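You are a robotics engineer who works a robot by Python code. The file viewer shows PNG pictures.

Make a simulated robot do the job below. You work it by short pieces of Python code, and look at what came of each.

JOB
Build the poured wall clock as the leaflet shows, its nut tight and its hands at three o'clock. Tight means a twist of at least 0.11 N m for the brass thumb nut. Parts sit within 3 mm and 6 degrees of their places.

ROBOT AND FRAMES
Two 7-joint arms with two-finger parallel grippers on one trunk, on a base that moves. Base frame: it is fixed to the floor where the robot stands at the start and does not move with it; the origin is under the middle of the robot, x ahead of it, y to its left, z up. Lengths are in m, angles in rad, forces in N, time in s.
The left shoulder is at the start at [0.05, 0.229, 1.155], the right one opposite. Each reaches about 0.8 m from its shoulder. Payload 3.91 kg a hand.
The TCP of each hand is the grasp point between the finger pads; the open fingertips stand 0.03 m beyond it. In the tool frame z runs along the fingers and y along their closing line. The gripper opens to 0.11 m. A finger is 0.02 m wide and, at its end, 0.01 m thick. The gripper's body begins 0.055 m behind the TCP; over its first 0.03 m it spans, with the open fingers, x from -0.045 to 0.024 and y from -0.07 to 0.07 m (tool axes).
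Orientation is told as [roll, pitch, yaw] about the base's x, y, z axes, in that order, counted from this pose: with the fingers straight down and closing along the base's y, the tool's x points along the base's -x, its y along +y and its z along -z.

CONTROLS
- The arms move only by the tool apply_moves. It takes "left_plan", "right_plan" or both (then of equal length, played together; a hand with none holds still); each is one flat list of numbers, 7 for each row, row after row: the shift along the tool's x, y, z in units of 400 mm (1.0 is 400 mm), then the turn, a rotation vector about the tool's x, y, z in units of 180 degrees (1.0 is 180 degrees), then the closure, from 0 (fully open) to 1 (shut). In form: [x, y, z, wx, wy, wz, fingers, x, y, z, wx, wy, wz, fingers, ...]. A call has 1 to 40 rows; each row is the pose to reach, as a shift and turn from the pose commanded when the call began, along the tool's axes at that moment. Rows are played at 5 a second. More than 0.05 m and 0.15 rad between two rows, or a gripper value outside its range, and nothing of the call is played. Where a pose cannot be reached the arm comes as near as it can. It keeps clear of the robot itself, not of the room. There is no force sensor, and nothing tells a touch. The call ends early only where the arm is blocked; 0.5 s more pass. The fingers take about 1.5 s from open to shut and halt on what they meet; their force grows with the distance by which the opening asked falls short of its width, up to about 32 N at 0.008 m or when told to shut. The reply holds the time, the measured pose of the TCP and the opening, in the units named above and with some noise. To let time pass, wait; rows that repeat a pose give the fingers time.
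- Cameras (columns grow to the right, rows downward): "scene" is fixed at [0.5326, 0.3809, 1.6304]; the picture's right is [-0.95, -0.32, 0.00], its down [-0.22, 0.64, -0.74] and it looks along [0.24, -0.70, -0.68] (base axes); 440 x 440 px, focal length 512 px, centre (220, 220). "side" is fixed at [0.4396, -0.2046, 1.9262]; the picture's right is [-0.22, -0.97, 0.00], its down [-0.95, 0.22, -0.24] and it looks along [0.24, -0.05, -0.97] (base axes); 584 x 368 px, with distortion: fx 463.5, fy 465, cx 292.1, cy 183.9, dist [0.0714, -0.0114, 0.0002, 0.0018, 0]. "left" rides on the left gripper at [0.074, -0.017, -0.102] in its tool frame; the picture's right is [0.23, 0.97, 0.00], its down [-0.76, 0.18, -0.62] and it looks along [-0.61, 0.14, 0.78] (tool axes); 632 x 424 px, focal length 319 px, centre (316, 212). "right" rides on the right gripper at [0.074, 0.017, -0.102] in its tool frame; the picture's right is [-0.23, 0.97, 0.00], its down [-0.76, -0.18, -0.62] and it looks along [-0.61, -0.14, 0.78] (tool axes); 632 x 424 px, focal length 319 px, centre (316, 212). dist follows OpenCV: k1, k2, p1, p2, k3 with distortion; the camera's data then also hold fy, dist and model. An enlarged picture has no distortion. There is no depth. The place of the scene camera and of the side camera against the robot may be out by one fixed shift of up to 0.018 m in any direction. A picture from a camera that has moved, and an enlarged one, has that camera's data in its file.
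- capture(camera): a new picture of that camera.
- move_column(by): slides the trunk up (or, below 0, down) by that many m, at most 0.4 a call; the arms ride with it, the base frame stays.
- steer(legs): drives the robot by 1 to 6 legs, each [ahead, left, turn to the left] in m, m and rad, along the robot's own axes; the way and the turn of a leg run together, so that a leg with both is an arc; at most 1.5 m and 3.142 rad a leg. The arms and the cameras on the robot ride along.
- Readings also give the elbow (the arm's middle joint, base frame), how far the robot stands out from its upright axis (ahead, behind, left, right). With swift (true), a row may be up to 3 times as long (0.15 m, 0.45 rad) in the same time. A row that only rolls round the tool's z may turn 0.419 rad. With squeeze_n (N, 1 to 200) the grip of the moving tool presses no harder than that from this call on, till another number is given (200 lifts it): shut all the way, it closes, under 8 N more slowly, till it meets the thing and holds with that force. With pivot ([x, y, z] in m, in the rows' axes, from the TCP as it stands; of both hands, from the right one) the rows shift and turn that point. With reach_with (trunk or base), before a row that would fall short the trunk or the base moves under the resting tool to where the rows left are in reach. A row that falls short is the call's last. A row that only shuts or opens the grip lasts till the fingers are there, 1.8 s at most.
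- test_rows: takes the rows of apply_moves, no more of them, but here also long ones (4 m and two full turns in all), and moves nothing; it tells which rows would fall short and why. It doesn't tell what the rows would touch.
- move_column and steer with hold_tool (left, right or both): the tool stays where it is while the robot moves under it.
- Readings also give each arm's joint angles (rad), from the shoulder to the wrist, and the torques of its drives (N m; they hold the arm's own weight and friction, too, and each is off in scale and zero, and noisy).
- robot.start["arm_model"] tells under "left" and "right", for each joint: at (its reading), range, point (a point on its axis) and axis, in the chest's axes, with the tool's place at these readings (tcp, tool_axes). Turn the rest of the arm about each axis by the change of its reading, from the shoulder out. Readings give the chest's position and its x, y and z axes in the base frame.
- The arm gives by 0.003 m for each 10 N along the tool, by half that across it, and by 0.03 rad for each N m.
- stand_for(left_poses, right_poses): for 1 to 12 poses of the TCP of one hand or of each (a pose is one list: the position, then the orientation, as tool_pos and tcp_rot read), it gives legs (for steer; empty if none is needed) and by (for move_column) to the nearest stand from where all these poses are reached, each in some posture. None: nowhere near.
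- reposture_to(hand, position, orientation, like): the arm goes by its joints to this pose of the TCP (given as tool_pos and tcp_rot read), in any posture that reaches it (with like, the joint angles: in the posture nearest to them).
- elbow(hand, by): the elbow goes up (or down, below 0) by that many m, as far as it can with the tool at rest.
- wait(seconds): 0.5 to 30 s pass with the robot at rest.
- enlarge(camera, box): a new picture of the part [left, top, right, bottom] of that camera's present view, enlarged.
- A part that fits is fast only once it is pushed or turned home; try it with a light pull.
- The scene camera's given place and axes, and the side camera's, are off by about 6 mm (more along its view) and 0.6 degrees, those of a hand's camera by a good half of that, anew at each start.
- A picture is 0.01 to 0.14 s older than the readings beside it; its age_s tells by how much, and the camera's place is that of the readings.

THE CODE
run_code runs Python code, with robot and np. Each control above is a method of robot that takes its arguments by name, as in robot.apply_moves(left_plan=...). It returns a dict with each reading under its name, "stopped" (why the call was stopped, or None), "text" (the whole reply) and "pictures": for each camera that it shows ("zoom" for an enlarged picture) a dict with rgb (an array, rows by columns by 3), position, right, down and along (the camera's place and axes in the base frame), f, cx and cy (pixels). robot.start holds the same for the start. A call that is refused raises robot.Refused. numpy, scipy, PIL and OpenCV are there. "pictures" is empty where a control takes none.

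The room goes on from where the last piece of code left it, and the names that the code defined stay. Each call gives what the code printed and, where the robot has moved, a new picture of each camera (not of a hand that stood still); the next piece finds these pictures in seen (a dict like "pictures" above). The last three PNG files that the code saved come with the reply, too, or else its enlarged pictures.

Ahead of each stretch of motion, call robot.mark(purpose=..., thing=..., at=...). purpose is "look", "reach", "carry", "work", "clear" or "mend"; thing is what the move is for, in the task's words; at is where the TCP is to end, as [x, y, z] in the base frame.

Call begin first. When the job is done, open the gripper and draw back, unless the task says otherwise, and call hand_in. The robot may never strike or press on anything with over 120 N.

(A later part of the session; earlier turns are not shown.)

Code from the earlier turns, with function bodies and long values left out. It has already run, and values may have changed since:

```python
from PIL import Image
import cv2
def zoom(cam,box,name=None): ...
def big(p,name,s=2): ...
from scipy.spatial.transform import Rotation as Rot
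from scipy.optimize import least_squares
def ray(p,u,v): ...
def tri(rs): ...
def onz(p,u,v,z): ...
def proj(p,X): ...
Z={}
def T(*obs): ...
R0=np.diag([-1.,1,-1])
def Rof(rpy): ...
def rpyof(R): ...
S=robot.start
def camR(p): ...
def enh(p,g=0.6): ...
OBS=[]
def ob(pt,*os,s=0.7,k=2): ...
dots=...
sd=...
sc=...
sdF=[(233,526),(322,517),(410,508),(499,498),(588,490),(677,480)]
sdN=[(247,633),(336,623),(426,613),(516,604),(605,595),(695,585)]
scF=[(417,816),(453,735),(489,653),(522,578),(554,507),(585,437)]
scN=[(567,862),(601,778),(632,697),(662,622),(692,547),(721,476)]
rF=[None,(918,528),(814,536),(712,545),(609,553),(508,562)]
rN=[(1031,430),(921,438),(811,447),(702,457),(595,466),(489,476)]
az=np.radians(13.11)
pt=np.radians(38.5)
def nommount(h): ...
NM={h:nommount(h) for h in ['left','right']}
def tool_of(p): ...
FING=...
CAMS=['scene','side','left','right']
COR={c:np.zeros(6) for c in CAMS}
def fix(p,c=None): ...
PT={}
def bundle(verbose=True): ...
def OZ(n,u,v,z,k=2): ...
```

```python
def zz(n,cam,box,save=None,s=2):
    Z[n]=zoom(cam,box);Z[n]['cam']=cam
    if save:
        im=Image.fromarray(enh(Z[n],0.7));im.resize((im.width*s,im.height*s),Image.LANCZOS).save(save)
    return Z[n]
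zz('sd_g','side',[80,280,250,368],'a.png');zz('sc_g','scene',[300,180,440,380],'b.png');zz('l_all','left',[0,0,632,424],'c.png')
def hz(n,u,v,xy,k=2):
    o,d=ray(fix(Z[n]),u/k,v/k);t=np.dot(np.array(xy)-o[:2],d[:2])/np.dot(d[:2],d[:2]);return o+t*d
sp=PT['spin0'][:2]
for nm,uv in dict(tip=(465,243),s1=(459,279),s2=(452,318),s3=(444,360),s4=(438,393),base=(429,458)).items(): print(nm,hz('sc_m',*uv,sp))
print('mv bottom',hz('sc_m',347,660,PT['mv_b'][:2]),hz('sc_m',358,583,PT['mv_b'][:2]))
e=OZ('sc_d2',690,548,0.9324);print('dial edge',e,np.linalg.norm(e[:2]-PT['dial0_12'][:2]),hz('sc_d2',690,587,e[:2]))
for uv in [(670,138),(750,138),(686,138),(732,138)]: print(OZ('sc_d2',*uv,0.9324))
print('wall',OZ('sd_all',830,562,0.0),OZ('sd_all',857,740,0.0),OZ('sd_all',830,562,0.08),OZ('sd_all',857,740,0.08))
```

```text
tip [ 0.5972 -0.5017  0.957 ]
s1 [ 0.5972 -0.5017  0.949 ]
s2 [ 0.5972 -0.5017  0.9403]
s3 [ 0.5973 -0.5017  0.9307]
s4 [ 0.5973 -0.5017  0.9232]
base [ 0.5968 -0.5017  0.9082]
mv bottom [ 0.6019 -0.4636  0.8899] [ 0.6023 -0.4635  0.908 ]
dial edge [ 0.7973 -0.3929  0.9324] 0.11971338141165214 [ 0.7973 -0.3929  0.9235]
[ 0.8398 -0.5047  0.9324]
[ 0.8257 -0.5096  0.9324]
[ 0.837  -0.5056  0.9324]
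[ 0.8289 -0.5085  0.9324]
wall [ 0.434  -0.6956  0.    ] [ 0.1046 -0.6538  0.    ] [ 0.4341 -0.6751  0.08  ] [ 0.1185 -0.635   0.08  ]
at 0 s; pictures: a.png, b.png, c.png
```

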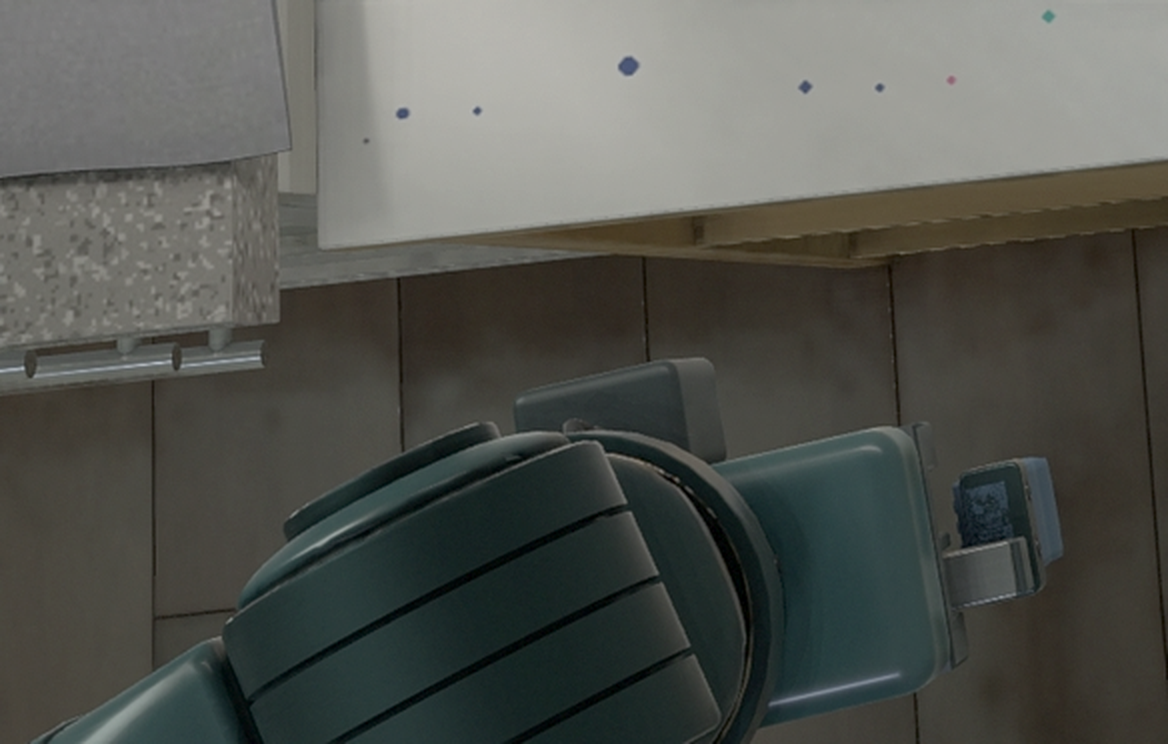

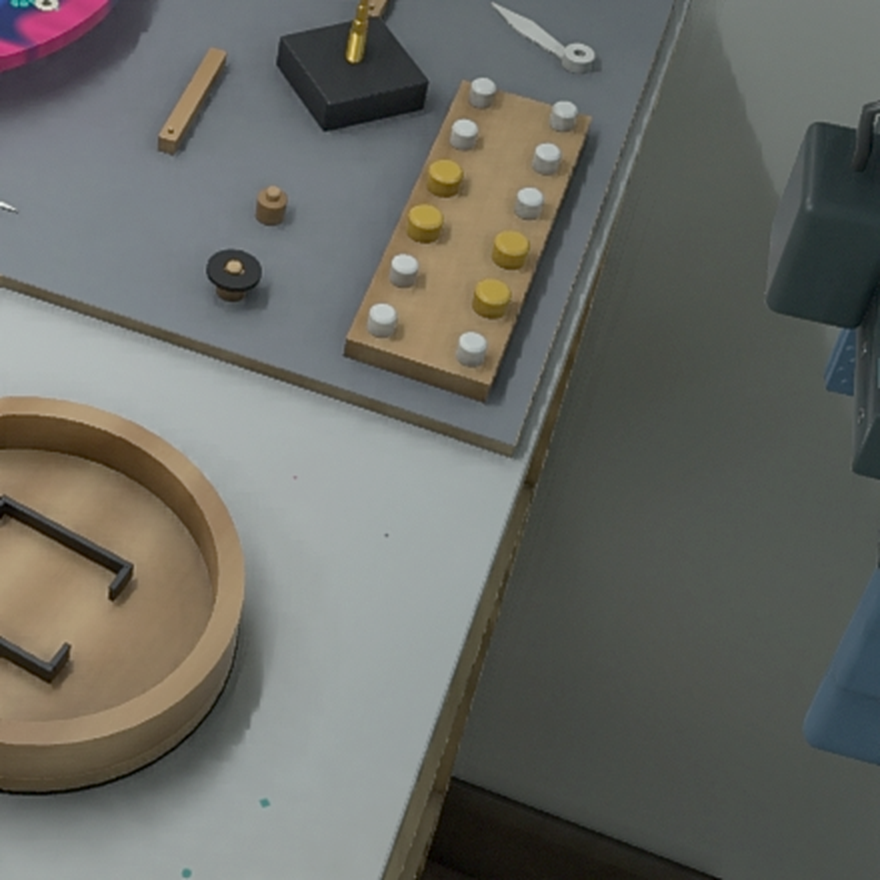

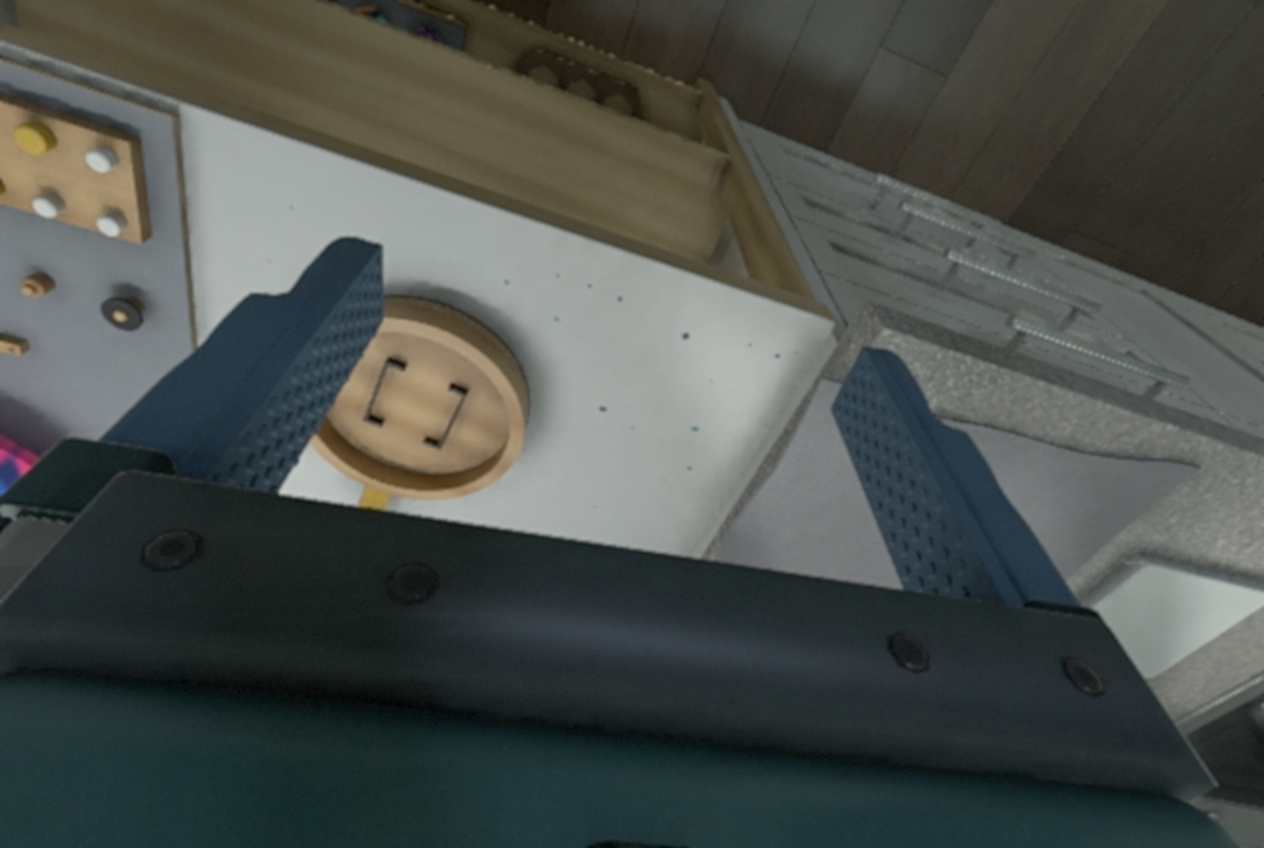

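```python
def tray(n,u,v,k=2):
    P,R=tool_of(Z[n]);o,d=ray(fix(Z[n]),u/k,v/k);return R.T@(o-P),R.T@d
def tplane(n,u,v,ax,val,k=2):
    o,d=tray(n,u,v,k);return o+d*(val-o[ax])/d[ax]
for uv in [(120,474),(1100,617),(0,608),(1214,783),(172,549),(1083,676),(1230,835),(66,438)]: print(uv,tplane('l_all',*uv,0,0.024),tplane('l_all',*uv,0,0.02),tplane('l_all',*uv,2,-0.055))
for uv in [(349,238),(290,293),(250,294),(103,440)]: print('finger',tplane('l_all',*uv,0,0.01))
P,R=tool_of(Z['l_all']);print(P,rpyof(R));print(tool_of(Z['r0'])[0],rpyof(tool_of(Z['r0'])[1]))
def sdt(u,v,zt):
    o,d=ray(fix(Z['sd_g']),u/2,v/2);o=R.T@(o-P);d=R.T@d;return o+d*(zt-o[2])/d[2]
for uv in [(930,425),(965,660),(905,430),(940,690),(1040,590),(1030,460),(710,360),(680,360),(516,400),(780,580),(590,432),(485,423)]: print(uv,[sdt(*uv,zt) for zt in (-0.06,-0.1,-0.15)])
# case rim
for z in (0.91,0.914,0.918):
    a=np.array([OZ('sd_case',*uv,z)[:2] for uv in [(326,450),(570,213),(804,440),(560,682),(400,277),(730,610)]])
    b=np.array([OZ('sc_case',*uv,z)[:2] for uv in [(170,395),(470,158),(790,410),(480,656),(250,230),(700,590)]])
    def circ(a):
        A=np.c_[2*a,np.ones(len(a))];s=np.linalg.lstsq(A,(a**2).sum(1),rcond=None)[0];return s[:2],np.sqrt(s[2]+s[0]**2+s[1]**2)
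    print(z,circ(a),circ(b))
print(np.mean([PT['cr_'+k] for k in 'abcd'],0))
print('mat edge',hz('sc_g',515,444,PT['matc'][:2]),hz('sc_g',514,456,PT['matc'][:2]))
```

```text
(120, 474) [ 0.024  -0.0536 -0.0568] [ 0.02   -0.0566 -0.0533] [ 0.0219 -0.0552 -0.055 ]
(1100, 617) [ 0.024  0.052 -0.056] [ 0.02    0.0575 -0.0524] [ 0.0229  0.0536 -0.055 ]
(0, 608) [ 0.024  -0.0534 -0.0716] [ 0.02   -0.0564 -0.0693] [-0.0045 -0.0745 -0.055 ]
(1214, 783) [ 0.024   0.0523 -0.0744] [ 0.02    0.0577 -0.0723] [-0.0129  0.1026 -0.055 ]
(172, 549) [ 0.024  -0.0452 -0.0643] [ 0.02   -0.0475 -0.0614] [ 0.0113 -0.0526 -0.055 ]
(1083, 676) [ 0.024   0.0444 -0.0645] [ 0.02    0.0492 -0.0616] [ 0.0109  0.0601 -0.055 ]
(1230, 835) [ 0.024   0.0501 -0.079 ] [ 0.02    0.0554 -0.0772] [-0.0311  0.1227 -0.055 ]
(66, 438) [ 0.024  -0.0604 -0.0534] [ 0.02   -0.0639 -0.0496] [ 0.0257 -0.0589 -0.055 ]
finger [ 0.01   -0.0621  0.0287]
finger [ 0.01   -0.0636  0.0028]
finger [ 0.01   -0.0691  0.    ]
finger [ 0.01   -0.0689 -0.0395]
[ 0.4141 -0.0386  1.1862] [-0.0017 -0.0006  0.001 ]
[ 0.2659 -0.4009  1.1335] [-0.0006  0.0016  0.0001]
(930, 425) [array([-0.0224, -0.057 , -0.06  ]), array([-0.0225, -0.0636, -0.1   ]), array([-0.0226, -0.0718, -0.15  ])]
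(965, 660) [array([ 0.0225, -0.0559, -0.06  ]), array([ 0.0197, -0.0626, -0.1   ]), array([ 0.0162, -0.0708, -0.15  ])]
(905, 430) [array([-0.0225, -0.052 , -0.06  ]), array([-0.0226, -0.0589, -0.1   ]), array([-0.0227, -0.0675, -0.15  ])]
(940, 690) [array([ 0.0268, -0.0502, -0.06  ]), array([ 0.0238, -0.0572, -0.1   ]), array([ 0.02  , -0.0659, -0.15  ])]
(1040, 590) [array([ 0.0129, -0.0726, -0.06  ]), array([ 0.0107, -0.0782, -0.1   ]), array([ 0.0079, -0.0853, -0.15  ])]
(1030, 460) [array([-0.0115, -0.0752, -0.06  ]), array([-0.0123, -0.0807, -0.1   ]), array([-0.0132, -0.0875, -0.15  ])]
(710, 360) [array([-0.0441, -0.0163, -0.06  ]), array([-0.0429, -0.0253, -0.1   ]), array([-0.0414, -0.0366, -0.15  ])]
(680, 360) [array([-0.0454, -0.0105, -0.06  ]), array([-0.0441, -0.0198, -0.1   ]), array([-0.0425, -0.0315, -0.15  ])]
(516, 400) [array([-0.0449,  0.0226, -0.06  ]), array([-0.0436,  0.0113, -0.1   ]), array([-0.0421, -0.0029, -0.15  ])]
(780, 580) [array([ 0.    , -0.0231, -0.06  ]), array([-0.0014, -0.0317, -0.1   ]), array([-0.0032, -0.0424, -0.15  ])]
(590, 432) [array([-0.0357,  0.0091, -0.06  ]), array([-0.0349, -0.0014, -0.1   ]), array([-0.0341, -0.0145, -0.15  ])]
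(485, 423) [array([-0.0419,  0.0293, -0.06  ]), array([-0.0408,  0.0175, -0.1   ]), array([-0.0394,  0.0029, -0.15  ])]
0.91 (array([ 0.6615, -0.15  ]), np.float64(0.08488250908711939)) (array([ 0.661 , -0.1514]), np.float64(0.08502786831835565))
0.914 (array([ 0.6607, -0.1502]), np.float64(0.08454480962616832)) (array([ 0.6603, -0.1484]), np.float64(0.08454925468325017))
0.918 (array([ 0.6598, -0.1504]), np.float64(0.08420711016521847)) (array([ 0.6595, -0.1454]), np.float64(0.08407064104814406))
[ 0.6607 -0.1505  0.8975]
mat edge [ 0.4864 -0.2929  0.8888] [ 0.4855 -0.2928  0.8814]
at 0 s; pictures: none, as the robot has not moved
```

```python
AM=S['arm_model']
def fk(h,q):
    m=AM[h];Rr=np.eye(3);t=np.zeros(3);pts=[];axs=[]
    for i in range(7):
        p=Rr@np.array(m['point'][i])+t;a=Rr@np.array(m['axis'][i]);a/=np.linalg.norm(a);pts.append(p);axs.append(a)
        Ri=Rot.from_rotvec(a*(q[i]-m['at'][i])).as_matrix();Rr=Ri@Rr;t=Ri@(t-p)+p
    return Rr@np.array(m['tcp'])+t,Rr@np.array(m['tool_axes']).T,np.array(pts),np.array(axs)
def Rz(a): return Rot.from_euler('z',a).as_matrix()
def ik(h,P,R,q0,base=(0,0,0),cz=1.155,it=60):
    B=Rz(base[2]);c=np.array([base[0],base[1],cz]);Pt=B.T@(np.array(P)-c);Rt=B.T@R
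    q=np.array(q0,float);rg=np.array(AM[h]['range'])
    for _ in range(it):
        p,Rr,pts,axs=fk(h,q);e=np.r_[Pt-p,0.3*Rot.from_matrix(Rt@Rr.T).as_rotvec()]
        if np.linalg.norm(e)<1e-5: break
        J=np.vstack([np.cross(axs,p-pts).T,0.3*axs.T]);free=np.ones(7,bool)
        for _ in range(3):
            Jf=J*free;dq=Jf.T@np.linalg.solve(Jf@Jf.T+1e-4*np.eye(6),e)
            bad=((q+dq<rg[:,0]+.03)&(dq<0))|((q+dq>rg[:,1]-.03)&(dq>0))
            if not (bad&free).any(): break
            free&=~bad
        dq*=min(1,0.3/(np.abs(dq).max()+1e-9));q=np.clip(q+dq,rg[:,0]+.03,rg[:,1]-.03)
    p,Rr,pts,axs=fk(h,q)
    return q,float(np.linalg.norm(e)),(B@pts.T).T+c
def wall(p): # distance from the right wall
    return float((p[0]-0.4408)*0.1200+(p[1]+0.6486)*0.9928+0.012)
def Rd(yaw,tilt=0.,tdir=0.):
    # fingers down, yaw (deg); tilted by tilt (deg) so that the fingers point toward heading tdir
    ax=np.array([np.sin(np.radians(tdir)),-np.cos(np.radians(tdir)),0])
    return Rot.from_rotvec(ax*np.radians(tilt)).as_matrix()@Rz(np.radians(yaw))@R0
print(Rd(0,30,0)[:,2])
def Rside(head,pitch,up=1):
    z=np.array([np.cos(np.radians(head))*np.cos(np.radians(pitch)),np.sin(np.radians(head))*np.cos(np.radians(pitch)),-np.sin(np.radians(pitch))])
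    y=np.array([0,0,1.])-z*z[2];y=up*y/np.linalg.norm(y);return np.stack([np.cross(y,z),y,z],1)
print(np.linalg.norm(np.array(AM['right']['point'][1])-AM['right']['point'][3]),np.linalg.norm(np.array(AM['right']['point'][5])-AM['right']['point'][3]))
def pose(P,R): return [float(x) for x in list(P)+list(rpyof(R))]
for nm,ps in dict(mv=[pose([.597,-.502,.926],Rd(-52.5)),pose([.66,-.15,.93],Rd(-16))],nut=[pose([.67,-.634,.92],Rd(-90,10,-90))],minh=[pose([.811,-.377,.92],Rd(0))],cap=[pose([.93,-.622,.92],Rd(-90))],cap30=[pose([.915,-.61,.92],Rd(-30,30,-30))]).items():
    r=robot.stand_for(right_poses=ps);print(nm,r['text'])
```

```text
[ 0.5    0.    -0.866]
0.3106849690603007 0.3006722135482426
mv legs: [[0.15, 0.0, 0.0]]
by: 0.0
nut legs: [[0.15, -0.15, 0.0], [0.0, 0.0, 0.262]]
by: 0.0
minh legs: [[0.15, -0.15, 0.0], [0.0, 0.0, 0.524]]
by: 0.0
cap legs: None
by: None
cap30 legs: [[0.15, -0.3, 0.0], [0.0, 0.0, 1.047]]
by: 0.0
at 0 s; pictures: scene, side
```

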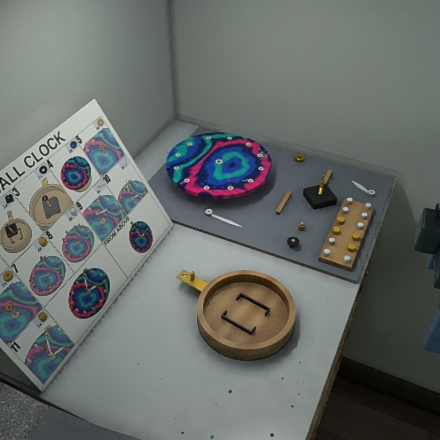

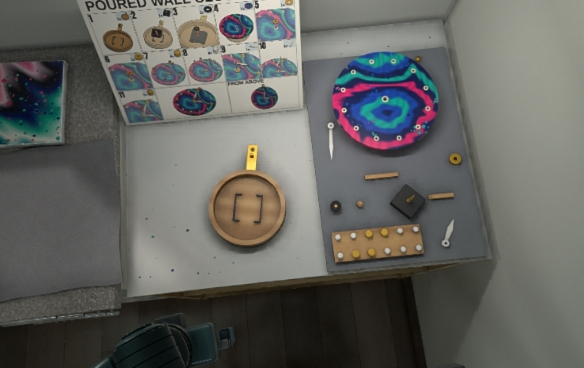

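```python
def sols(h,P,R,base,cz=1.155,n=25,seed=0):
    rng=np.random.default_rng(seed);rg=np.array(AM[h]['range']);out=[]
    for i in range(n):
        q0=np.array(AM[h]['at'])+rng.normal(0,0.8,7);q0[6]=rng.uniform(-2.5,2.5);q0=np.clip(q0,rg[:,0]+.1,rg[:,1]-.1)
        q,e,pts=ik(h,P,R,q0,base,cz,40)
        if e<1e-3: out.append((float(np.minimum(q-rg[:,0],rg[:,1]-q).min()),q,pts[3]))
    return sorted(out,key=lambda o:-o[0])
def uv(a): return np.array([np.cos(np.radians(a)),np.sin(np.radians(a)),0])
D0=PT['dial0_12'].copy();C=np.array([0.6607,-0.1503,0.912])
def dialposes(h1,phi):
    Ra=Rside(h1,8);Pa=D0+0.095*uv(phi);Pa[2]=0.945;Pa=Pa-0.03*Ra[:,2]
    Rb=Rside(h1-49.7,2);Pb=C+0.095*uv(phi-49.7);Pb[2]=0.935;Pb=Pb-0.03*Rb[:,2]
    return (Pa,Ra),(Pb,Rb)
import time;t0=time.time()
for base in [(0.10,0.0,0),(0.15,0.05,0),(0.17,-0.06,0.38)]:
    for nm,(P,R) in zip(('pick','place'),dialposes(15,185)):
        s=sols('right',P,R,base)
        print(base,nm,len(s))
        for o in s[:4]: print('   ',round(o[0],2),np.round(o[1],2),np.round(o[2],2),round(wall(o[2]),2))
print(time.time()-t0)
```

```text
(0.1, 0.0, 0) pick 12
    0.67 [ 1.34  1.21 -1.9   1.1   0.88  0.54  2.32] [ 0.27 -0.51  1.12] 0.13
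    0.58 [ 1.33  1.22 -1.88  1.1  -2.28 -0.54 -0.82] [ 0.27 -0.51  1.12] 0.13
    0.41 [ 1.16  1.23 -1.61  1.1  -2.46 -0.49 -0.73] [ 0.26 -0.51  1.1 ] 0.12
    0.32 [ 1.08  1.23 -1.5   1.1  -2.54 -0.48 -0.68] [ 0.26 -0.51  1.1 ] 0.12
(0.1, 0.0, 0) place 0
(0.15, 0.05, 0) pick 8
    0.45 [ 0.89  1.34 -1.33  1.09  0.5   0.6   2.55] [ 0.27 -0.48  1.1 ] 0.16
    0.25 [ 0.51  1.28 -0.77  1.09  0.14  0.56  2.75] [ 0.26 -0.47  1.07] 0.17
    0.22 [ 0.47  1.27 -0.71  1.09  0.1   0.56  2.78] [ 0.26 -0.47  1.07] 0.17
    0.22 [ 0.9   1.34 -1.34  1.09 -2.64 -0.6  -0.59] [ 0.27 -0.48  1.1 ] 0.16
(0.15, 0.05, 0) place 0
(0.17, -0.06, 0.38) pick 8
    0.62 [ 0.98  1.95 -1.88  1.71 -1.74 -0.76 -1.36] [ 0.33 -0.56  1.2 ] 0.09
    0.53 [ 1.27  2.   -2.04  1.71  1.25  0.64  1.83] [ 0.31 -0.56  1.18] 0.08
    0.52 [ 1.29  2.   -2.05  1.71 -1.9  -0.63 -1.31] [ 0.31 -0.56  1.18] 0.08
    0.48 [ 1.37  2.02 -2.09  1.71 -1.95 -0.59 -1.28] [ 0.3  -0.56  1.17] 0.08
(0.17, -0.06, 0.38) place 1
    0.1 [ 0.09  0.03 -0.9   1.93  1.57  1.91 -0.4 ] [ 0.34 -0.23  0.85] 0.41
4.261556148529053
at 0 s; pictures: none, as the robot has not moved
```

```python
def rod(a,t):
    K=np.array([[0,-a[2],a[1]],[a[2],0,-a[0]],[-a[1],a[0],0]]);return np.eye(3)+np.sin(t)*K+(1-np.cos(t))*K@K
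AMN={h:dict(p=np.array(AM[h]['point']),a=np.array(AM[h]['axis'])/np.linalg.norm(AM[h]['axis'],axis=1)[:,None],at=np.array(AM[h]['at']),tcp=np.array(AM[h]['tcp']),R=np.array(AM[h]['tool_axes']).T) for h in AM}
def fk(h,q):
    m=AMN[h];Rr=np.eye(3);t=np.zeros(3);pts=np.zeros((7,3));axs=np.zeros((7,3))
    for i in range(7):
        p=Rr@m['p'][i]+t;a=Rr@m['a'][i];pts[i]=p;axs[i]=a
        Ri=rod(a,q[i]-m['at'][i]);Rr=Ri@Rr;t=Ri@(t-p)+p
    return Rr@m['tcp']+t,Rr@m['R'],pts,axs
t0=time.time()
for h1,phi in [(15,185),(24,180)]:
  for base in [(0.0,0.0,0),(0.05,0.1,0),(0.1,0.1,-0.3),(0.12,0.2,0),(0.0,0.1,0.3),(0.1,0.05,0.4)]:
    line=f'{h1} {base} '
    for nm,(P,R) in zip(('pick','place'),dialposes(h1,phi)):
        s=sols('right',P,R,base,n=20);s=[o for o in s if o[2][2]>1.0]
        line+=f' {nm}: '+(f'{s[0][0]:.2f} {np.round(s[0][1],1)} {np.round(s[0][2],2)}' if s else 'none')
    print(line)
print(time.time()-t0)
for h1,phi in [(-10,170),(0,175)]:
  for base in [(0.16,-0.15,-0.3),(0.16,-0.1,-0.6),(0.16,-0.2,0)]:
    line=f'L {h1} {base} '
    for nm,(P,R) in zip(('pick','place'),dialposes(h1,phi)):
        s=sols('left',P,R,base,n=20);s=[o for o in s if o[2][2]>1.0]
        line+=f' {nm}: '+(f'{s[0][0]:.2f} {np.round(s[0][1],1)} {np.round(s[0][2],2)}' if s else 'none')
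    print(line)
```

```text
15 (0.0, 0.0, 0)  pick: none place: 0.11 [ 1.5 -0.1 -2.2  1.4 -2.7  1.9  0.7] [ 0.36 -0.19  1.13]
15 (0.05, 0.1, 0)  pick: none place: none
15 (0.1, 0.1, -0.3)  pick: none place: none
15 (0.12, 0.2, 0)  pick: none place: none
15 (0.0, 0.1, 0.3)  pick: none place: none
15 (0.1, 0.05, 0.4)  pick: 0.59 [ 1.1  1.7 -2.   1.  -2.  -0.9 -0.8] [ 0.33 -0.44  1.16] place: none
24 (0.0, 0.0, 0)  pick: none place: none
24 (0.05, 0.1, 0)  pick: none place: none
24 (0.1, 0.1, -0.3)  pick: none place: 0.04 [ 1.7 -0.1 -2.4  1.8 -2.8  1.8  0.9] [ 0.39 -0.17  1.17]
24 (0.12, 0.2, 0)  pick: none place: none
24 (0.0, 0.1, 0.3)  pick: none place: none
24 (0.1, 0.05, 0.4)  pick: 0.71 [-0.4  1.6 -0.7  0.8 -2.  -1.2 -0.7] [ 0.37 -0.42  1.15] place: none
20.23124623298645
L -10 (0.16, -0.15, -0.3)  pick: none place: 0.33 [ 0.4  1.5 -1.2  2.2  1.2  0.6 -1.8] [0.39 0.34 1.12]
L -10 (0.16, -0.1, -0.6)  pick: 0.09 [ 1.5 -0.3 -2.3  0.8 -2.6  1.4 -2.6] [ 0.51 -0.19  1.12] place: 0.19 [ 0.1  1.7 -1.2  2.3  1.5  1.  -2.1] [0.51 0.31 1.17]
L -10 (0.16, -0.2, 0)  pick: none place: 0.55 [ 0.3  1.1 -0.8  2.  -0.2  0.4 -0.4] [0.27 0.3  1.01]
L 0 (0.16, -0.15, -0.3)  pick: none place: 0.22 [ 1.4  1.4 -2.3  2.3 -1.5 -0.8  0.9] [0.42 0.33 1.13]
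L 0 (0.16, -0.1, -0.6)  pick: none place: 0.09 [ 1.3  1.6 -2.4  2.4 -1.4 -1.1  0.8] [0.5  0.32 1.14]
L 0 (0.16, -0.2, 0)  pick: none place: 0.41 [ 0.6  1.2 -1.2  2.1 -1.9 -0.3  1.3] [0.29 0.31 1.05]
at 0 s; pictures: none, as the robot has not moved
```

```python
for h1,phi in [(20,185)]:
  for base in [(0.16,0.0,0.0),(0.17,0.0,0.4),(0.15,0.08,0.4),(0.17,0.08,0.7),(0.12,0.05,0.2),(0.1,0.0,0.0),(0.0,0.15,-0.3),(0.0,0.1,0)]:
    line=f'{h1} {base} '
    for nm,(P,R) in zip(('pick','place'),dialposes(h1,phi)):
        s=sols('right',P,R,base,cz=1.27,n=30);s=[o for o in s if o[2][2]>1.0]
        line+=f' {nm}: '+(f'{s[0][0]:.2f} {np.round(s[0][1],1)} {np.round(s[0][2],2)}' if s else 'none')
    print(line)
(Pa,Ra),(Pb,Rb)=dialposes(20,185)
print(robot.stand_for(right_poses=[pose(Pa,Ra),pose(Pb,Rb)])['text'],robot.stand_for(right_poses=[pose(Pb,Rb)])['text'])
(Pa,Ra),(Pb,Rb)=dialposes(0,175)
print(robot.stand_for(left_poses=[pose(Pa,Ra),pose(Pb,Rb)])['text'])
```

```text
20 (0.16, 0.0, 0.0)  pick: 0.77 [ 0.9  1.1 -1.7  0.9  0.9  0.8  2.2] [ 0.33 -0.5   1.17] place: none
20 (0.17, 0.0, 0.4)  pick: 0.75 [ 0.1  1.5 -1.5  1.1 -1.7 -1.3 -1.1] [ 0.43 -0.47  1.23] place: none
20 (0.15, 0.08, 0.4)  pick: none place: none
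20 (0.17, 0.08, 0.7)  pick: none place: 0.34 [-0.7  0.3 -0.3  2.1  1.6  1.7  0.2] [ 0.28 -0.24  1.02]
20 (0.12, 0.05, 0.2)  pick: 0.31 [ 0.6  1.1 -1.3  0.3  0.6  1.1  2.5] [ 0.36 -0.4   1.14] place: none
20 (0.1, 0.0, 0.0)  pick: 0.42 [ 1.   0.9 -1.8  0.5  0.8  0.9  2.4] [ 0.33 -0.45  1.14] place: none
20 (0.0, 0.15, -0.3)  pick: none place: none
20 (0.0, 0.1, 0)  pick: none place: none
legs: [[0.075, -0.075, 0.0], [0.0, 0.0, 0.262]]
by: -0.1 legs: []
by: 0.0
legs: [[0.15, -0.3, 0.0], [0.0, 0.0, -0.262]]
by: -0.1
at 0 s; pictures: scene, side
```

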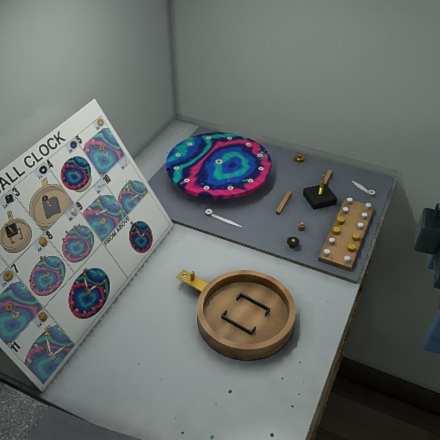

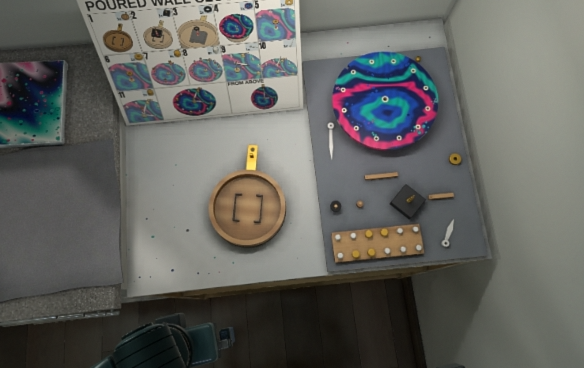

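```python
def pk1(a,u,v):
    u=u-a*(a@u);v=v-a*(a@v);return np.arctan2(a@np.cross(u,v),u@v)
def dec3(a1,a2,a3,R):
    v=R@a3;c=a1@a2;al=(c*(a2@a3)-a1@v)/(c*c-1);be=(c*(a1@v)-a2@a3)/(c*c-1);n=np.cross(a1,a2)
    g2=(1-al*al-be*be-2*al*be*c)/(n@n)
    if g2<0: return []
    out=[]
    for g in (np.sqrt(g2),-np.sqrt(g2)):
        z=al*a1+be*a2+g*n;t2=pk1(a2,a3,z);t1=pk1(a1,z,v);Rr=(rod(a1,t1)@rod(a2,t2)).T@R
        out.append(np.array([t1,t2,pk1(a3,a2,Rr@a2)]))
    return out
def wrapq(q,rg):
    m=rg.mean(1);return (q-m+np.pi)%(2*np.pi)-np.pi+m
def allsol(h,P,R,base,cz=1.155,n=36):
    m=AMN[h];rg=np.array(AM[h]['range']);B=Rz(base[2]);c=np.array([base[0],base[1],cz]);Pt=B.T@(np.array(P)-c);Rt=B.T@R
    Sh=m['p'][1];E=m['p'][3];W0=m['p'][5];W=Pt+Rt@m['R'].T@(W0-m['tcp']);d=np.linalg.norm(W-Sh)
    qs=np.linspace(0.2,rg[3,1],60);ds=np.array([np.linalg.norm(rod(m['a'][3],q-m['at'][3])@(W0-E)+E-Sh) for q in qs])
    if d>ds[0] or d<ds[-1]: return []
    q4=np.interp(-d,-ds,qs);R4=rod(m['a'][3],q4-m['at'][3]);w=(R4@(W0-E)+E-Sh)/d;t=(W-Sh)/d
    ax=np.cross(w,t);Ra=rod(ax/np.linalg.norm(ax),np.arccos(np.clip(w@t,-1,1)));out=[]
    for ps in np.linspace(0,2*np.pi,n,endpoint=False):
        Rs=rod(t,ps)@Ra
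        for s in dec3(*m['a'][:3],Rs):
            q=wrapq(s+m['at'][:3],rg[:3])
            if (q<rg[:3,0]).any() or (q>rg[:3,1]).any(): continue
            for wv in dec3(*m['a'][4:],(Rs@R4).T@Rt@m['R'].T):
                qq=np.r_[q,q4,wrapq(wv+m['at'][4:],rg[4:])];mg=np.minimum(qq-rg[:,0],rg[:,1]-qq).min()
                if mg>0: out.append((float(mg),qq,B@(Rs@(E-Sh)+Sh)+c))
    return sorted(out,key=lambda o:-o[0])
for h1,phi in [(20,185)]:
  for cz in (1.06,1.155,1.26):
   for base in [(0.075,-0.075,0.26),(0.1,-0.03,0.2),(0.14,0.0,0.3),(0.17,0.03,0.6),(0.08,0.0,0),(0.0,0.1,0)]:
    line=f'{cz} {base} '
    for nm,(P,R) in zip(('pick','place'),dialposes(h1,phi)):
        s=allsol('right',P,R,base,cz=cz);s=[o for o in s if o[2][2]>0.95]
        line+=f' {nm}: '+(f'{s[0][0]:.2f} {np.round(s[0][1],1)} {np.round(s[0][2],2)}' if s else 'none')
    print(line)
```

```text
1.06 (0.075, -0.075, 0.26)  pick: 0.77 [ 0.1  1.8 -0.7  1.5 -2.  -0.5 -0.9] [ 0.27 -0.58  1.12] place: 0.10 [ 2.1 -0.2 -2.5  1.9 -2.   1.9  1.2] [ 0.42 -0.14  1.19]
1.06 (0.1, -0.03, 0.2)  pick: 0.70 [-0.2  1.9 -0.5  1.4 -2.  -0.7 -0.8] [ 0.29 -0.53  1.14] place: 0.09 [ 2.1 -0.2 -2.5  2.  -2.   1.9  1.3] [ 0.44 -0.12  1.2 ]
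1.06 (0.14, 0.0, 0.3)  pick: 0.64 [ 0.7  1.9 -1.4  1.4 -2.2 -0.7 -0.7] [ 0.29 -0.5   1.13] place: 0.02 [ 2.1 -0.1 -2.5  2.3 -1.8  2.   1.5] [ 0.49 -0.07  1.21]
1.06 (0.17, 0.03, 0.6)  pick: 0.49 [ 0.3  2.1 -2.   1.3 -1.6 -1.5 -0.8] [ 0.46 -0.39  1.19] place: none
1.06 (0.08, 0.0, 0)  pick: 0.63 [ 0.7  1.1 -0.4  1.   2.2 -0.7  0.4] [ 0.25 -0.49  0.95] place: 0.12 [ 2.1 -0.3 -2.4  1.9  1.  -1.8 -2. ] [ 0.39 -0.14  1.2 ]
1.06 (0.0, 0.1, 0)  pick: none place: 0.19 [ 1.9  0.3 -2.3  1.8  0.4 -1.8 -2.4] [ 0.34 -0.2   1.13]
1.155 (0.075, -0.075, 0.26)  pick: 0.89 [-0.1  0.9  0.5  1.4  2.  -0.6  0.4] [ 0.24 -0.52  0.96] place: 0.02 [ 1.8 -0.2 -2.5  1.7  1.  -2.  -1.9] [ 0.45 -0.13  1.2 ]
1.155 (0.1, -0.03, 0.2)  pick: 0.82 [-0.   0.9  0.4  1.3  2.  -0.7  0.3] [ 0.25 -0.48  0.96] place: 0.00 [ 1.8 -0.2 -2.6  1.8  1.  -2.  -1.8] [ 0.47 -0.11  1.2 ]
1.155 (0.14, 0.0, 0.3)  pick: 0.83 [ 0.5  1.7 -1.4  1.3 -2.  -0.9 -1. ] [ 0.33 -0.5   1.18] place: none
1.155 (0.17, 0.03, 0.6)  pick: 0.47 [-0.7  0.6  1.4  1.2  2.1 -1.1  0.2] [ 0.32 -0.38  0.96] place: none
1.155 (0.08, 0.0, 0)  pick: 0.83 [ 0.6  0.8  0.   0.9  1.9 -0.8  0.2] [ 0.27 -0.44  0.98] place: 0.03 [ 1.8 -0.3 -2.5  1.7  0.8 -1.9 -2. ] [ 0.42 -0.13  1.2 ]
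1.155 (0.0, 0.1, 0)  pick: none place: 0.33 [ 0.8  0.4 -1.3  1.7  2.5  1.7  0. ] [ 0.27 -0.24  0.96]
1.26 (0.075, -0.075, 0.26)  pick: 0.97 [ 0.1  0.6  0.6  1.1  1.8 -0.8  0.1] [ 0.27 -0.44  1.01] place: 0.37 [ 0.2 -0.  -0.8  1.4  1.8  1.6 -0. ] [ 0.26 -0.24  0.96]
1.26 (0.1, -0.03, 0.2)  pick: 0.91 [ 0.2  0.6  0.6  0.9  1.8 -0.9 -0. ] [ 0.29 -0.41  1.02] place: 0.44 [ 0.1  0.1 -0.9  1.5  1.7  1.6 -0. ] [ 0.25 -0.23  0.95]
1.26 (0.14, 0.0, 0.3)  pick: 0.93 [-0.   0.6  0.9  1.   1.8 -1.1 -0. ] [ 0.32 -0.39  1.02] place: 0.48 [-0.1  0.1 -0.7  1.8  1.6  1.5 -0. ] [ 0.24 -0.23  0.95]
1.26 (0.17, 0.03, 0.6)  pick: 0.69 [-0.5  0.6  1.4  0.8  2.  -1.3 -0.1] [ 0.36 -0.35  1.04] place: 0.48 [-0.5  0.1 -0.4  2.   1.5  1.5  0.1] [ 0.24 -0.22  0.98]
1.26 (0.08, 0.0, 0)  pick: none place: 0.43 [ 0.3  0.  -1.   1.4  1.9  1.5  0. ] [ 0.23 -0.22  0.97]
1.26 (0.0, 0.1, 0)  pick: none place: 0.62 [ 0.4  0.2 -0.9  1.4  2.   1.3  0.1] [ 0.19 -0.18  0.99]
at 0 s; pictures: none, as the robot has not moved
```

```python
def zat(n,cam,X,half=None,save=None,s=2,g=0.7,ref=None):
    # sharp zoom centred on world point X
    ref=ref or (dict(seen[cam],cam=cam))
    q=fix(ref);u,v=proj(q,X)
    if cam=='side':
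        x,y=(u-q['cx'])/q['f'],(v-q['cy'])/q['f'];r2=x*x+y*y;k=1+.0714*r2-.0114*r2*r2;u=q['cx']+q['f']*x*k;v=q['cy']+q['f']*y*k
    H,W=ref['rgb'].shape[:2];hw=half or W/12;hh=hw*H/W
    u=np.clip(u,hw,W-hw);v=np.clip(v,hh,H-hh)
    Z[n]=zoom(cam,[int(round(x)) for x in (u-hw,v-hh,u+hw,v+hh)]);Z[n]['cam']=cam
    if save: show(n,save,s=s,g=g)
    return Z[n]
def circle(c,r,n=48,ax=None):
    t=np.linspace(0,2*np.pi,n);A=np.eye(3) if ax is None else ax
    return np.array(c)+r*(np.outer(np.cos(t),A[:,0])+np.outer(np.sin(t),A[:,1]))
def render(n,curves=(),s=2,g=0.7,dots=True):
    im=cv2.resize(enh(Z[n],g),None,fx=s,fy=s,interpolation=cv2.INTER_CUBIC);q=fix(Z[n])
    for i,c in enumerate(curves):
        p=proj(q,np.atleast_2d(c))*s-0.5;col=[(255,0,0),(0,255,0),(0,255,255),(255,0,255)][i%4]
        for a in p: cv2.circle(im,(int(a[0]*16),int(a[1]*16)),16,col,-1,cv2.LINE_AA,4)
    return im
def show(n,name,curves=(),s=2,g=0.7): Image.fromarray(render(n,curves,s,g)).save(name)
def square(c,a,yaw,n=12):
    t=np.linspace(-a/2,a/2,n);e=np.full(n,a/2);p=np.vstack([np.c_[t,e],np.c_[e,t],np.c_[t,-e],np.c_[-e,t]])
    return np.array(c)+np.c_[p,np.zeros(len(p))]@Rz(np.radians(yaw)).T
MV=np.array([0.5972,-0.5016,0.9078])
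zat('t1','side',MV);show('t1','a.png',[square(MV,0.055,37.5)],g=0.45)
CR=np.array([0.6607,-0.1505,0.8975])
zat('t2','side',CR);show('t2','b.png',[square(CR,0.0565,-16)])
zat('t3','side',D0+0.11*uv(33.7));show('t3','c.png',[circle(PT['dial0_0'],0.0025,16)],g=.5)
```

```text
at 0 s; pictures: a.png, b.png, c.png
```

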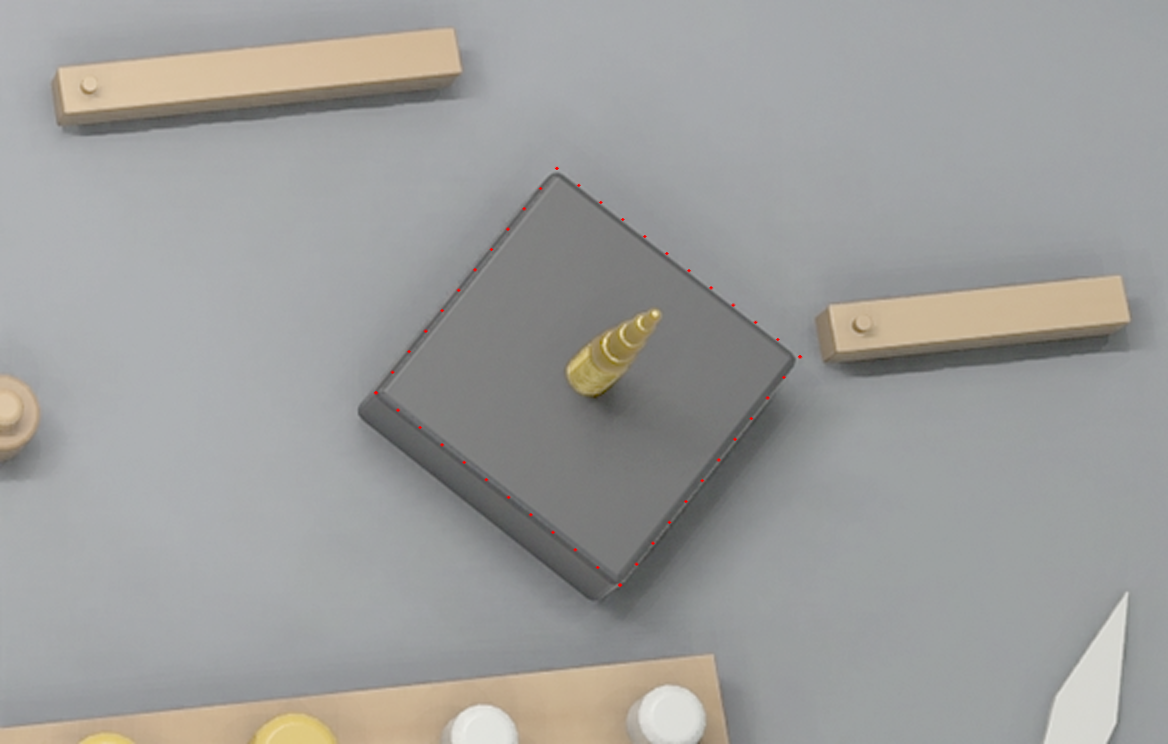

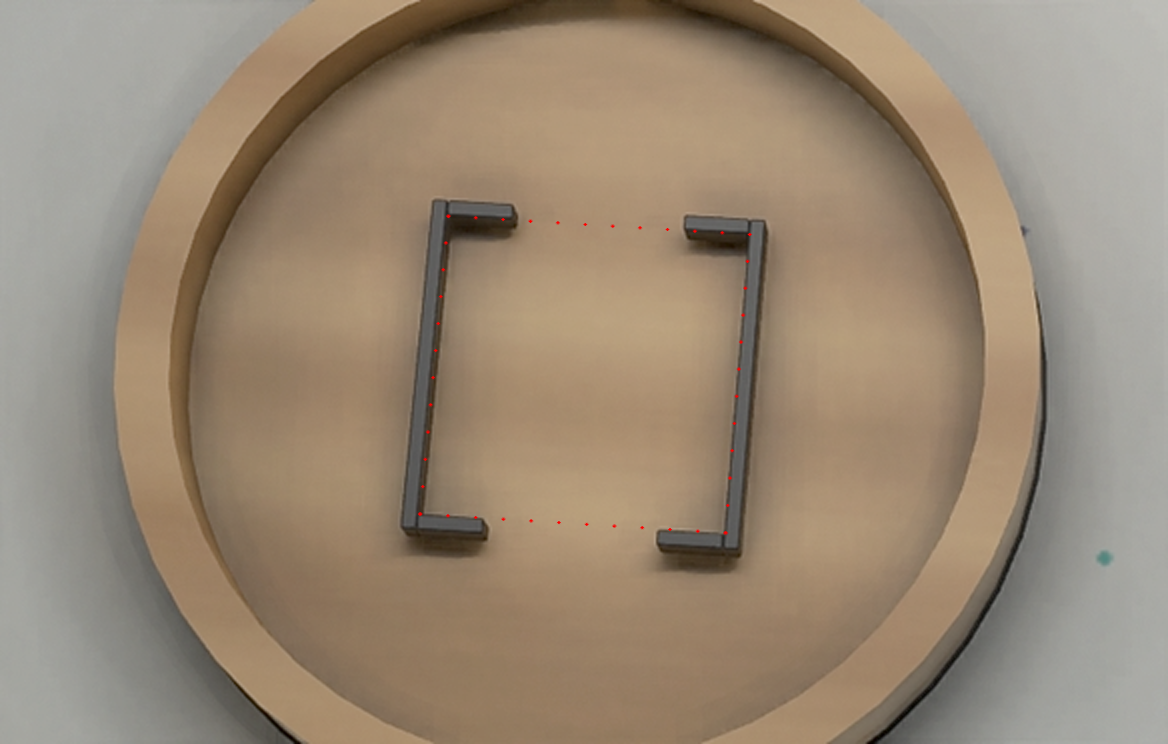

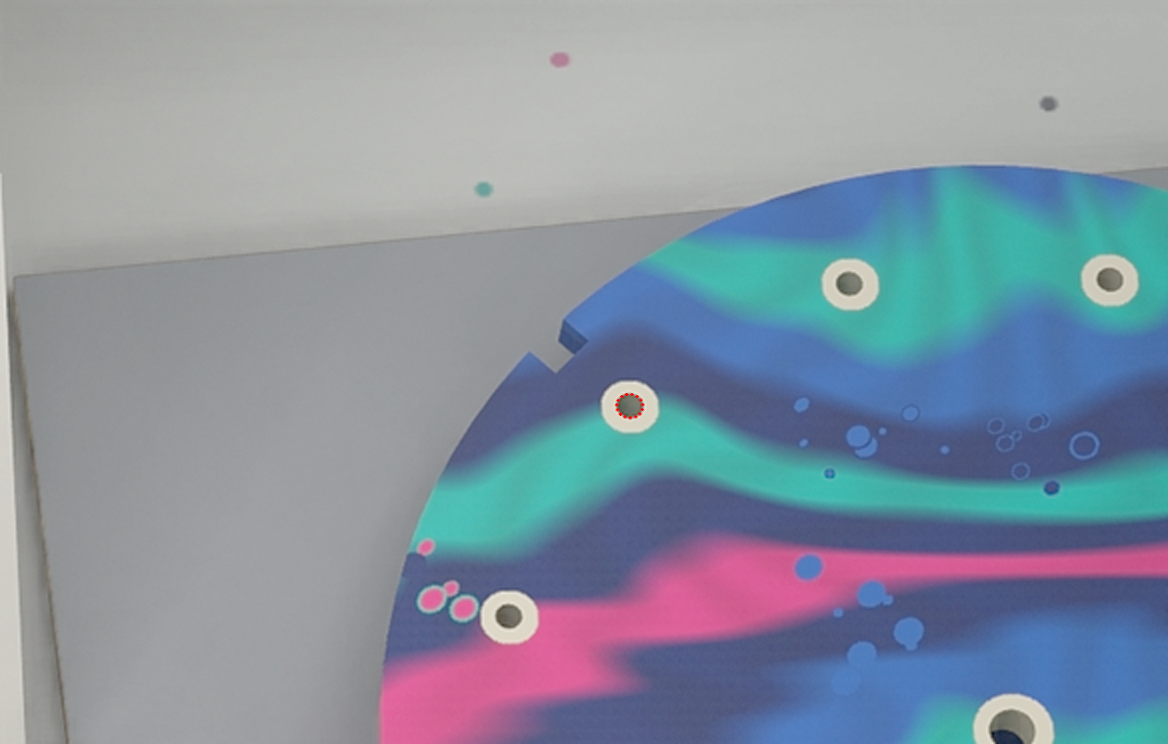

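```python
ST={'r':S}
def upd(r):
    ST['r']=r
    for c,p in r.get('pictures',{}).items():
        if c!='zoom': ST[c]=dict(p,cam=c)
    if r.get('stopped'): print('STOPPED',r['stopped'])
    return r
upd(S)
robot.mark(purpose='reach',thing='clock movement',at=[0.597,-0.502,0.926])
r=upd(robot.move_column(by=0.10))
r=upd(robot.steer(legs=[[0.16,-0.028,0.35]]))
print(r['text']);print(r['pictures'].keys())
```

```text
time: 3.8
left_tool_pos: [0.5631, 0.1063, 1.2868]
left_tcp_rot: [-0.001, 0.0, 0.346]
left_grip_width: 0.11
left_joint angles: [2.087, 0.099, -1.532, 1.339, -1.084, 1.765, -1.841]
left_joint torques: [11.04, 3.76, 5.03, -4.56, 0.06, 0.19, -0.12]
left_elbow: [0.3811, 0.3352, 1.4087]
right_tool_pos: [0.5447, -0.2876, 1.2338]
right_tcp_rot: [0.0, 0.0, 0.346]
right_grip_width: 0.1102
right_joint angles: [0.784, 1.794, -0.251, 2.161, -1.115, 1.916, -2.585]
right_joint torques: [2.31, 7.22, 3.46, -1.87, 0.16, -0.06, 0.06]
right_elbow: [0.3564, -0.4928, 1.3145]
trunk travel left (down, up): [-0.475, 0.028]
robot x, y, heading: [0.1623, 0.0019, 0.349]
stands out: [0.46, 0.295, 0.297, 0.6]
chest position: [0.1585, -0.0009, 1.2546]
chest axes: [[0.941, 0.3384, 0.0004], [-0.3384, 0.941, 0.0], [-0.0004, -0.0002, 1.0]]
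dict_keys([])
at 4 s; pictures: scene, right, left, side
```

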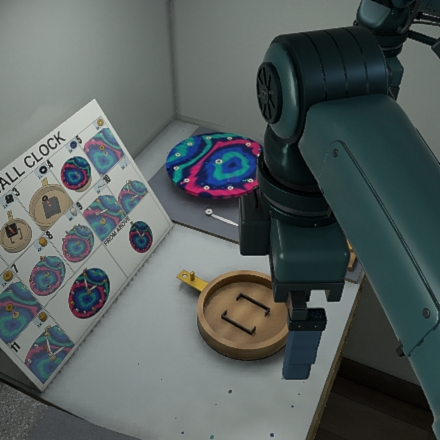

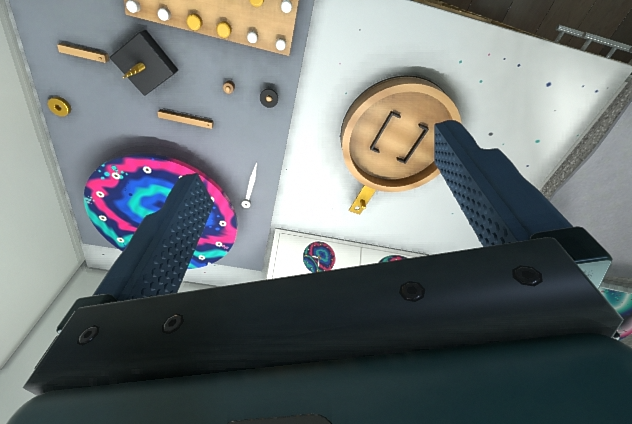

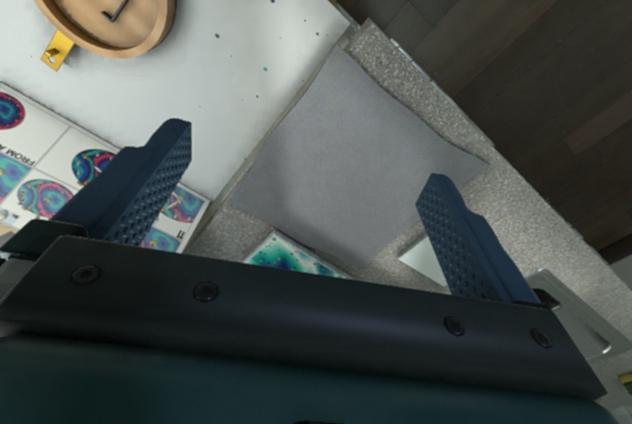

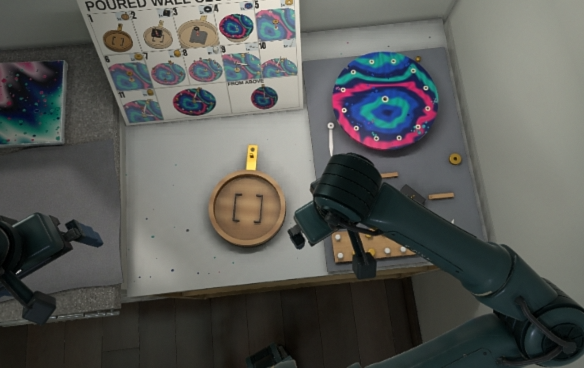

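```python
def base_now():
    r=ST['r'];c=np.array(r['chest position']);b=r['robot x, y, heading'];return (c[0],c[1],b[2]),c[2]
def meas(h='right'):
    r=ST['r'];return np.array(r[h+'_tool_pos']),Rof(r[h+'_tcp_rot'])
BASE=((0.160,0.0005,0.3465),1.255)
CMD={}
for h in ('left','right'):
    P1,R1=meas(h);P2,R2=tool_of(dict(seen[h],cam=h));q=ST['r'][h+'_joint angles'];p,Rr,_,_=fk(h,q)
    P3=Rz(BASE[0][2])@p+np.array([BASE[0][0],BASE[0][1],BASE[1]])
    print(h,P1,P2,P3,rpyof(R2))
    CMD[h]=[(P1+P2)/2,Rz(0.3462)@R0,0.0]
def g_of(w): return float(np.clip(1-w/0.11,0,1))
def plan(h,pts,smooth=1.6,start=None):
    # pts: (P or None, R or None, opening or None, step m per row)
    P0,R0_,g0=start or CMD[h];Ps=[P0];Qs=[Rot.from_matrix(R0_).as_quat()];Gs=[g0];K=10;P,R,g=P0,R0_,g0
    for pt in pts:
        P1=P if pt[0] is None else np.array(pt[0],float);R1=R if pt[1] is None else pt[1];g1=g if pt[2] is None else g_of(pt[2]);v=pt[3]
        rv=Rot.from_matrix(R1@R.T).as_rotvec();w=pt[4] if len(pt)>4 else 0.135
        n=max(np.linalg.norm(P1-P)/v,np.linalg.norm(rv)/w,abs(g1-g)/0.13,0.3);m=int(np.ceil(n*K))
        for i in range(1,m+1):
            s=i/m;Ps.append(P+(P1-P)*s);q=(Rot.from_rotvec(rv*s)*Rot.from_matrix(R)).as_quat()
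            Qs.append(q if q@Qs[-1]>0 else -q);Gs.append(g+(g1-g)*s)
        P,R,g=P1,R1,g1
    A=np.c_[Ps,Qs,Gs];wd=max(1,int(smooth*K));A=np.vstack([np.repeat(A[:1],wd-1,0),A,np.repeat(A[-1:],wd-1,0)])
    A=np.stack([np.convolve(A[:,j],np.ones(wd)/wd,'valid') for j in range(8)],1)
    N=int(np.ceil((len(A)-1)/K));ts=np.linspace(0,len(A)-1,N+1)[1:]
    A=np.stack([np.interp(ts,np.arange(len(A)),A[:,j]) for j in range(8)],1)
    return [(a[:3],Rot.from_quat(a[3:7]).as_matrix(),float(np.clip(a[7],0,1))) for a in A]
def flat(h,rows):
    P0,R0_,_=CMD[h];out=[]
    for P,R,g in rows: out+=list(R0_.T@(P-P0)/0.4)+list(Rot.from_matrix(R0_.T@R).as_rotvec()/np.pi)+[g]
    return [float(x) for x in out]
LOG=[]
def play(rows=None,left=None,quiet=False,**kw):
    pl={k:list(v) for k,v in (('right',rows),('left',left)) if v}
    n=max(len(v) for v in pl.values())
    for v in pl.values(): v+=[v[-1]]*(n-len(v))
    for i in range(0,n,40):
        r=upd(robot.apply_moves(**{h+'_plan':flat(h,v[i:i+40]) for h,v in pl.items()},**kw))
        for h,v in pl.items(): CMD[h]=list(v[i:i+40][-1])
        bad=r['stopped'] or any(np.linalg.norm(meas(h)[0]-CMD[h][0])>0.012 for h in pl)
        if bad: print(r['text']);raise RuntimeError('move fell short')
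    if not quiet: status()
    return r
def status(h='right'):
    r=ST['r'];P,R=meas(h);e=np.array(r[h+'_elbow'])
    print('t',r['time'],'P',P,'err mm',np.round((P-CMD[h][0])*1e3,1),'rot err',np.round(Rot.from_matrix(R@CMD[h][1].T).as_rotvec(),3),'w',r[h+'_grip_width'],'\n  q',r[h+'_joint angles'],'elbow',e,'wall',round(wall(e),3),'cz',r['chest position'][2],'\n  tq',r[h+'_joint torques'])
def test(rows,h='right'):
    k=max(1,int(np.ceil(len(rows)/40)));rr=rows[k-1::k]
    if len(rows)%k: rr=rr+[rows[-1]]
    print(robot.test_rows(**{h+'_plan':flat(h,rr[:40])})['text'])
def best(P,R,base=None,k=3):
    b=base or BASE;s=allsol('right',np.array(P),R,b[0],b[1]);s=[o for o in s if o[1][5]>0]
    return [(round(o[0],2),np.round(o[1],1).tolist(),np.round(o[2],2).tolist()) for o in s[:1]]
for yaw in (-142.5,-52.5,37.5,127.5): print('mv',yaw,best([.597,-.502,.926],Rd(yaw)))
for yaw in (-106,-16,74,164): print('case',yaw,best([.66,-.15,.93],Rd(yaw)))
for yaw in (-96,-6,84,174): print('peg',yaw,best([.51,-.36,.93],Rd(yaw)))
```

```text
left [0.5631 0.1063 1.2868] [0.563  0.1049 1.2853] [0.5633 0.1066 1.286 ] [ 0.0006 -0.002   0.3459]
right [ 0.5447 -0.2876  1.2338] [ 0.5466 -0.2872  1.2334] [ 0.5456 -0.2859  1.2338] [-0.001  -0.0014  0.3439]
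mv -142.5 [(0.76, [0.9, 1.8, -1.6, 1.6, -1.4, 1.0, -0.6], [0.35, -0.5, 1.29])]
mv -52.5 [(0.76, [0.9, 1.8, -1.6, 1.6, -1.4, 1.0, -2.2], [0.35, -0.5, 1.29])]
mv 37.5 [(0.64, [1.4, 0.3, 1.9, 1.6, 1.7, 1.3, 0.9], [0.59, -0.22, 1.21])]
mv 127.5 [(0.76, [0.9, 1.8, -1.6, 1.6, -1.4, 1.0, 1.0], [0.35, -0.5, 1.29])]
case -106 [(0.67, [1.4, 1.1, -1.8, 1.8, -1.8, 1.2, -0.2], [0.52, -0.4, 1.22])]
case -16 [(0.67, [1.4, 1.1, -1.8, 1.8, -1.8, 1.2, -1.7], [0.52, -0.4, 1.22])]
case 74 [(0.23, [0.5, 0.9, -0.6, 1.8, -2.2, 1.7, 2.8], [0.47, -0.38, 1.08])]
case 164 [(0.67, [1.4, 1.1, -1.8, 1.8, -1.8, 1.2, 1.4], [0.52, -0.4, 1.22])]
peg -96 [(0.3, [-0.4, 2.2, -0.8, 2.2, -1.7, 0.3, -0.5], [0.45, -0.41, 1.41])]
peg -6 [(0.3, [1.5, -0.1, 2.0, 2.2, 1.9, 1.3, 1.4], [0.57, -0.08, 1.22])]
peg 84 [(0.3, [1.5, -0.1, 2.0, 2.2, 1.9, 1.3, -0.2], [0.57, -0.08, 1.22])]
peg 174 [(0.3, [1.5, -0.1, 2.0, 2.2, 1.9, 1.3, -1.7], [0.57, -0.08, 1.22])]
at 4 s; pictures: none, as the robot has not moved
```

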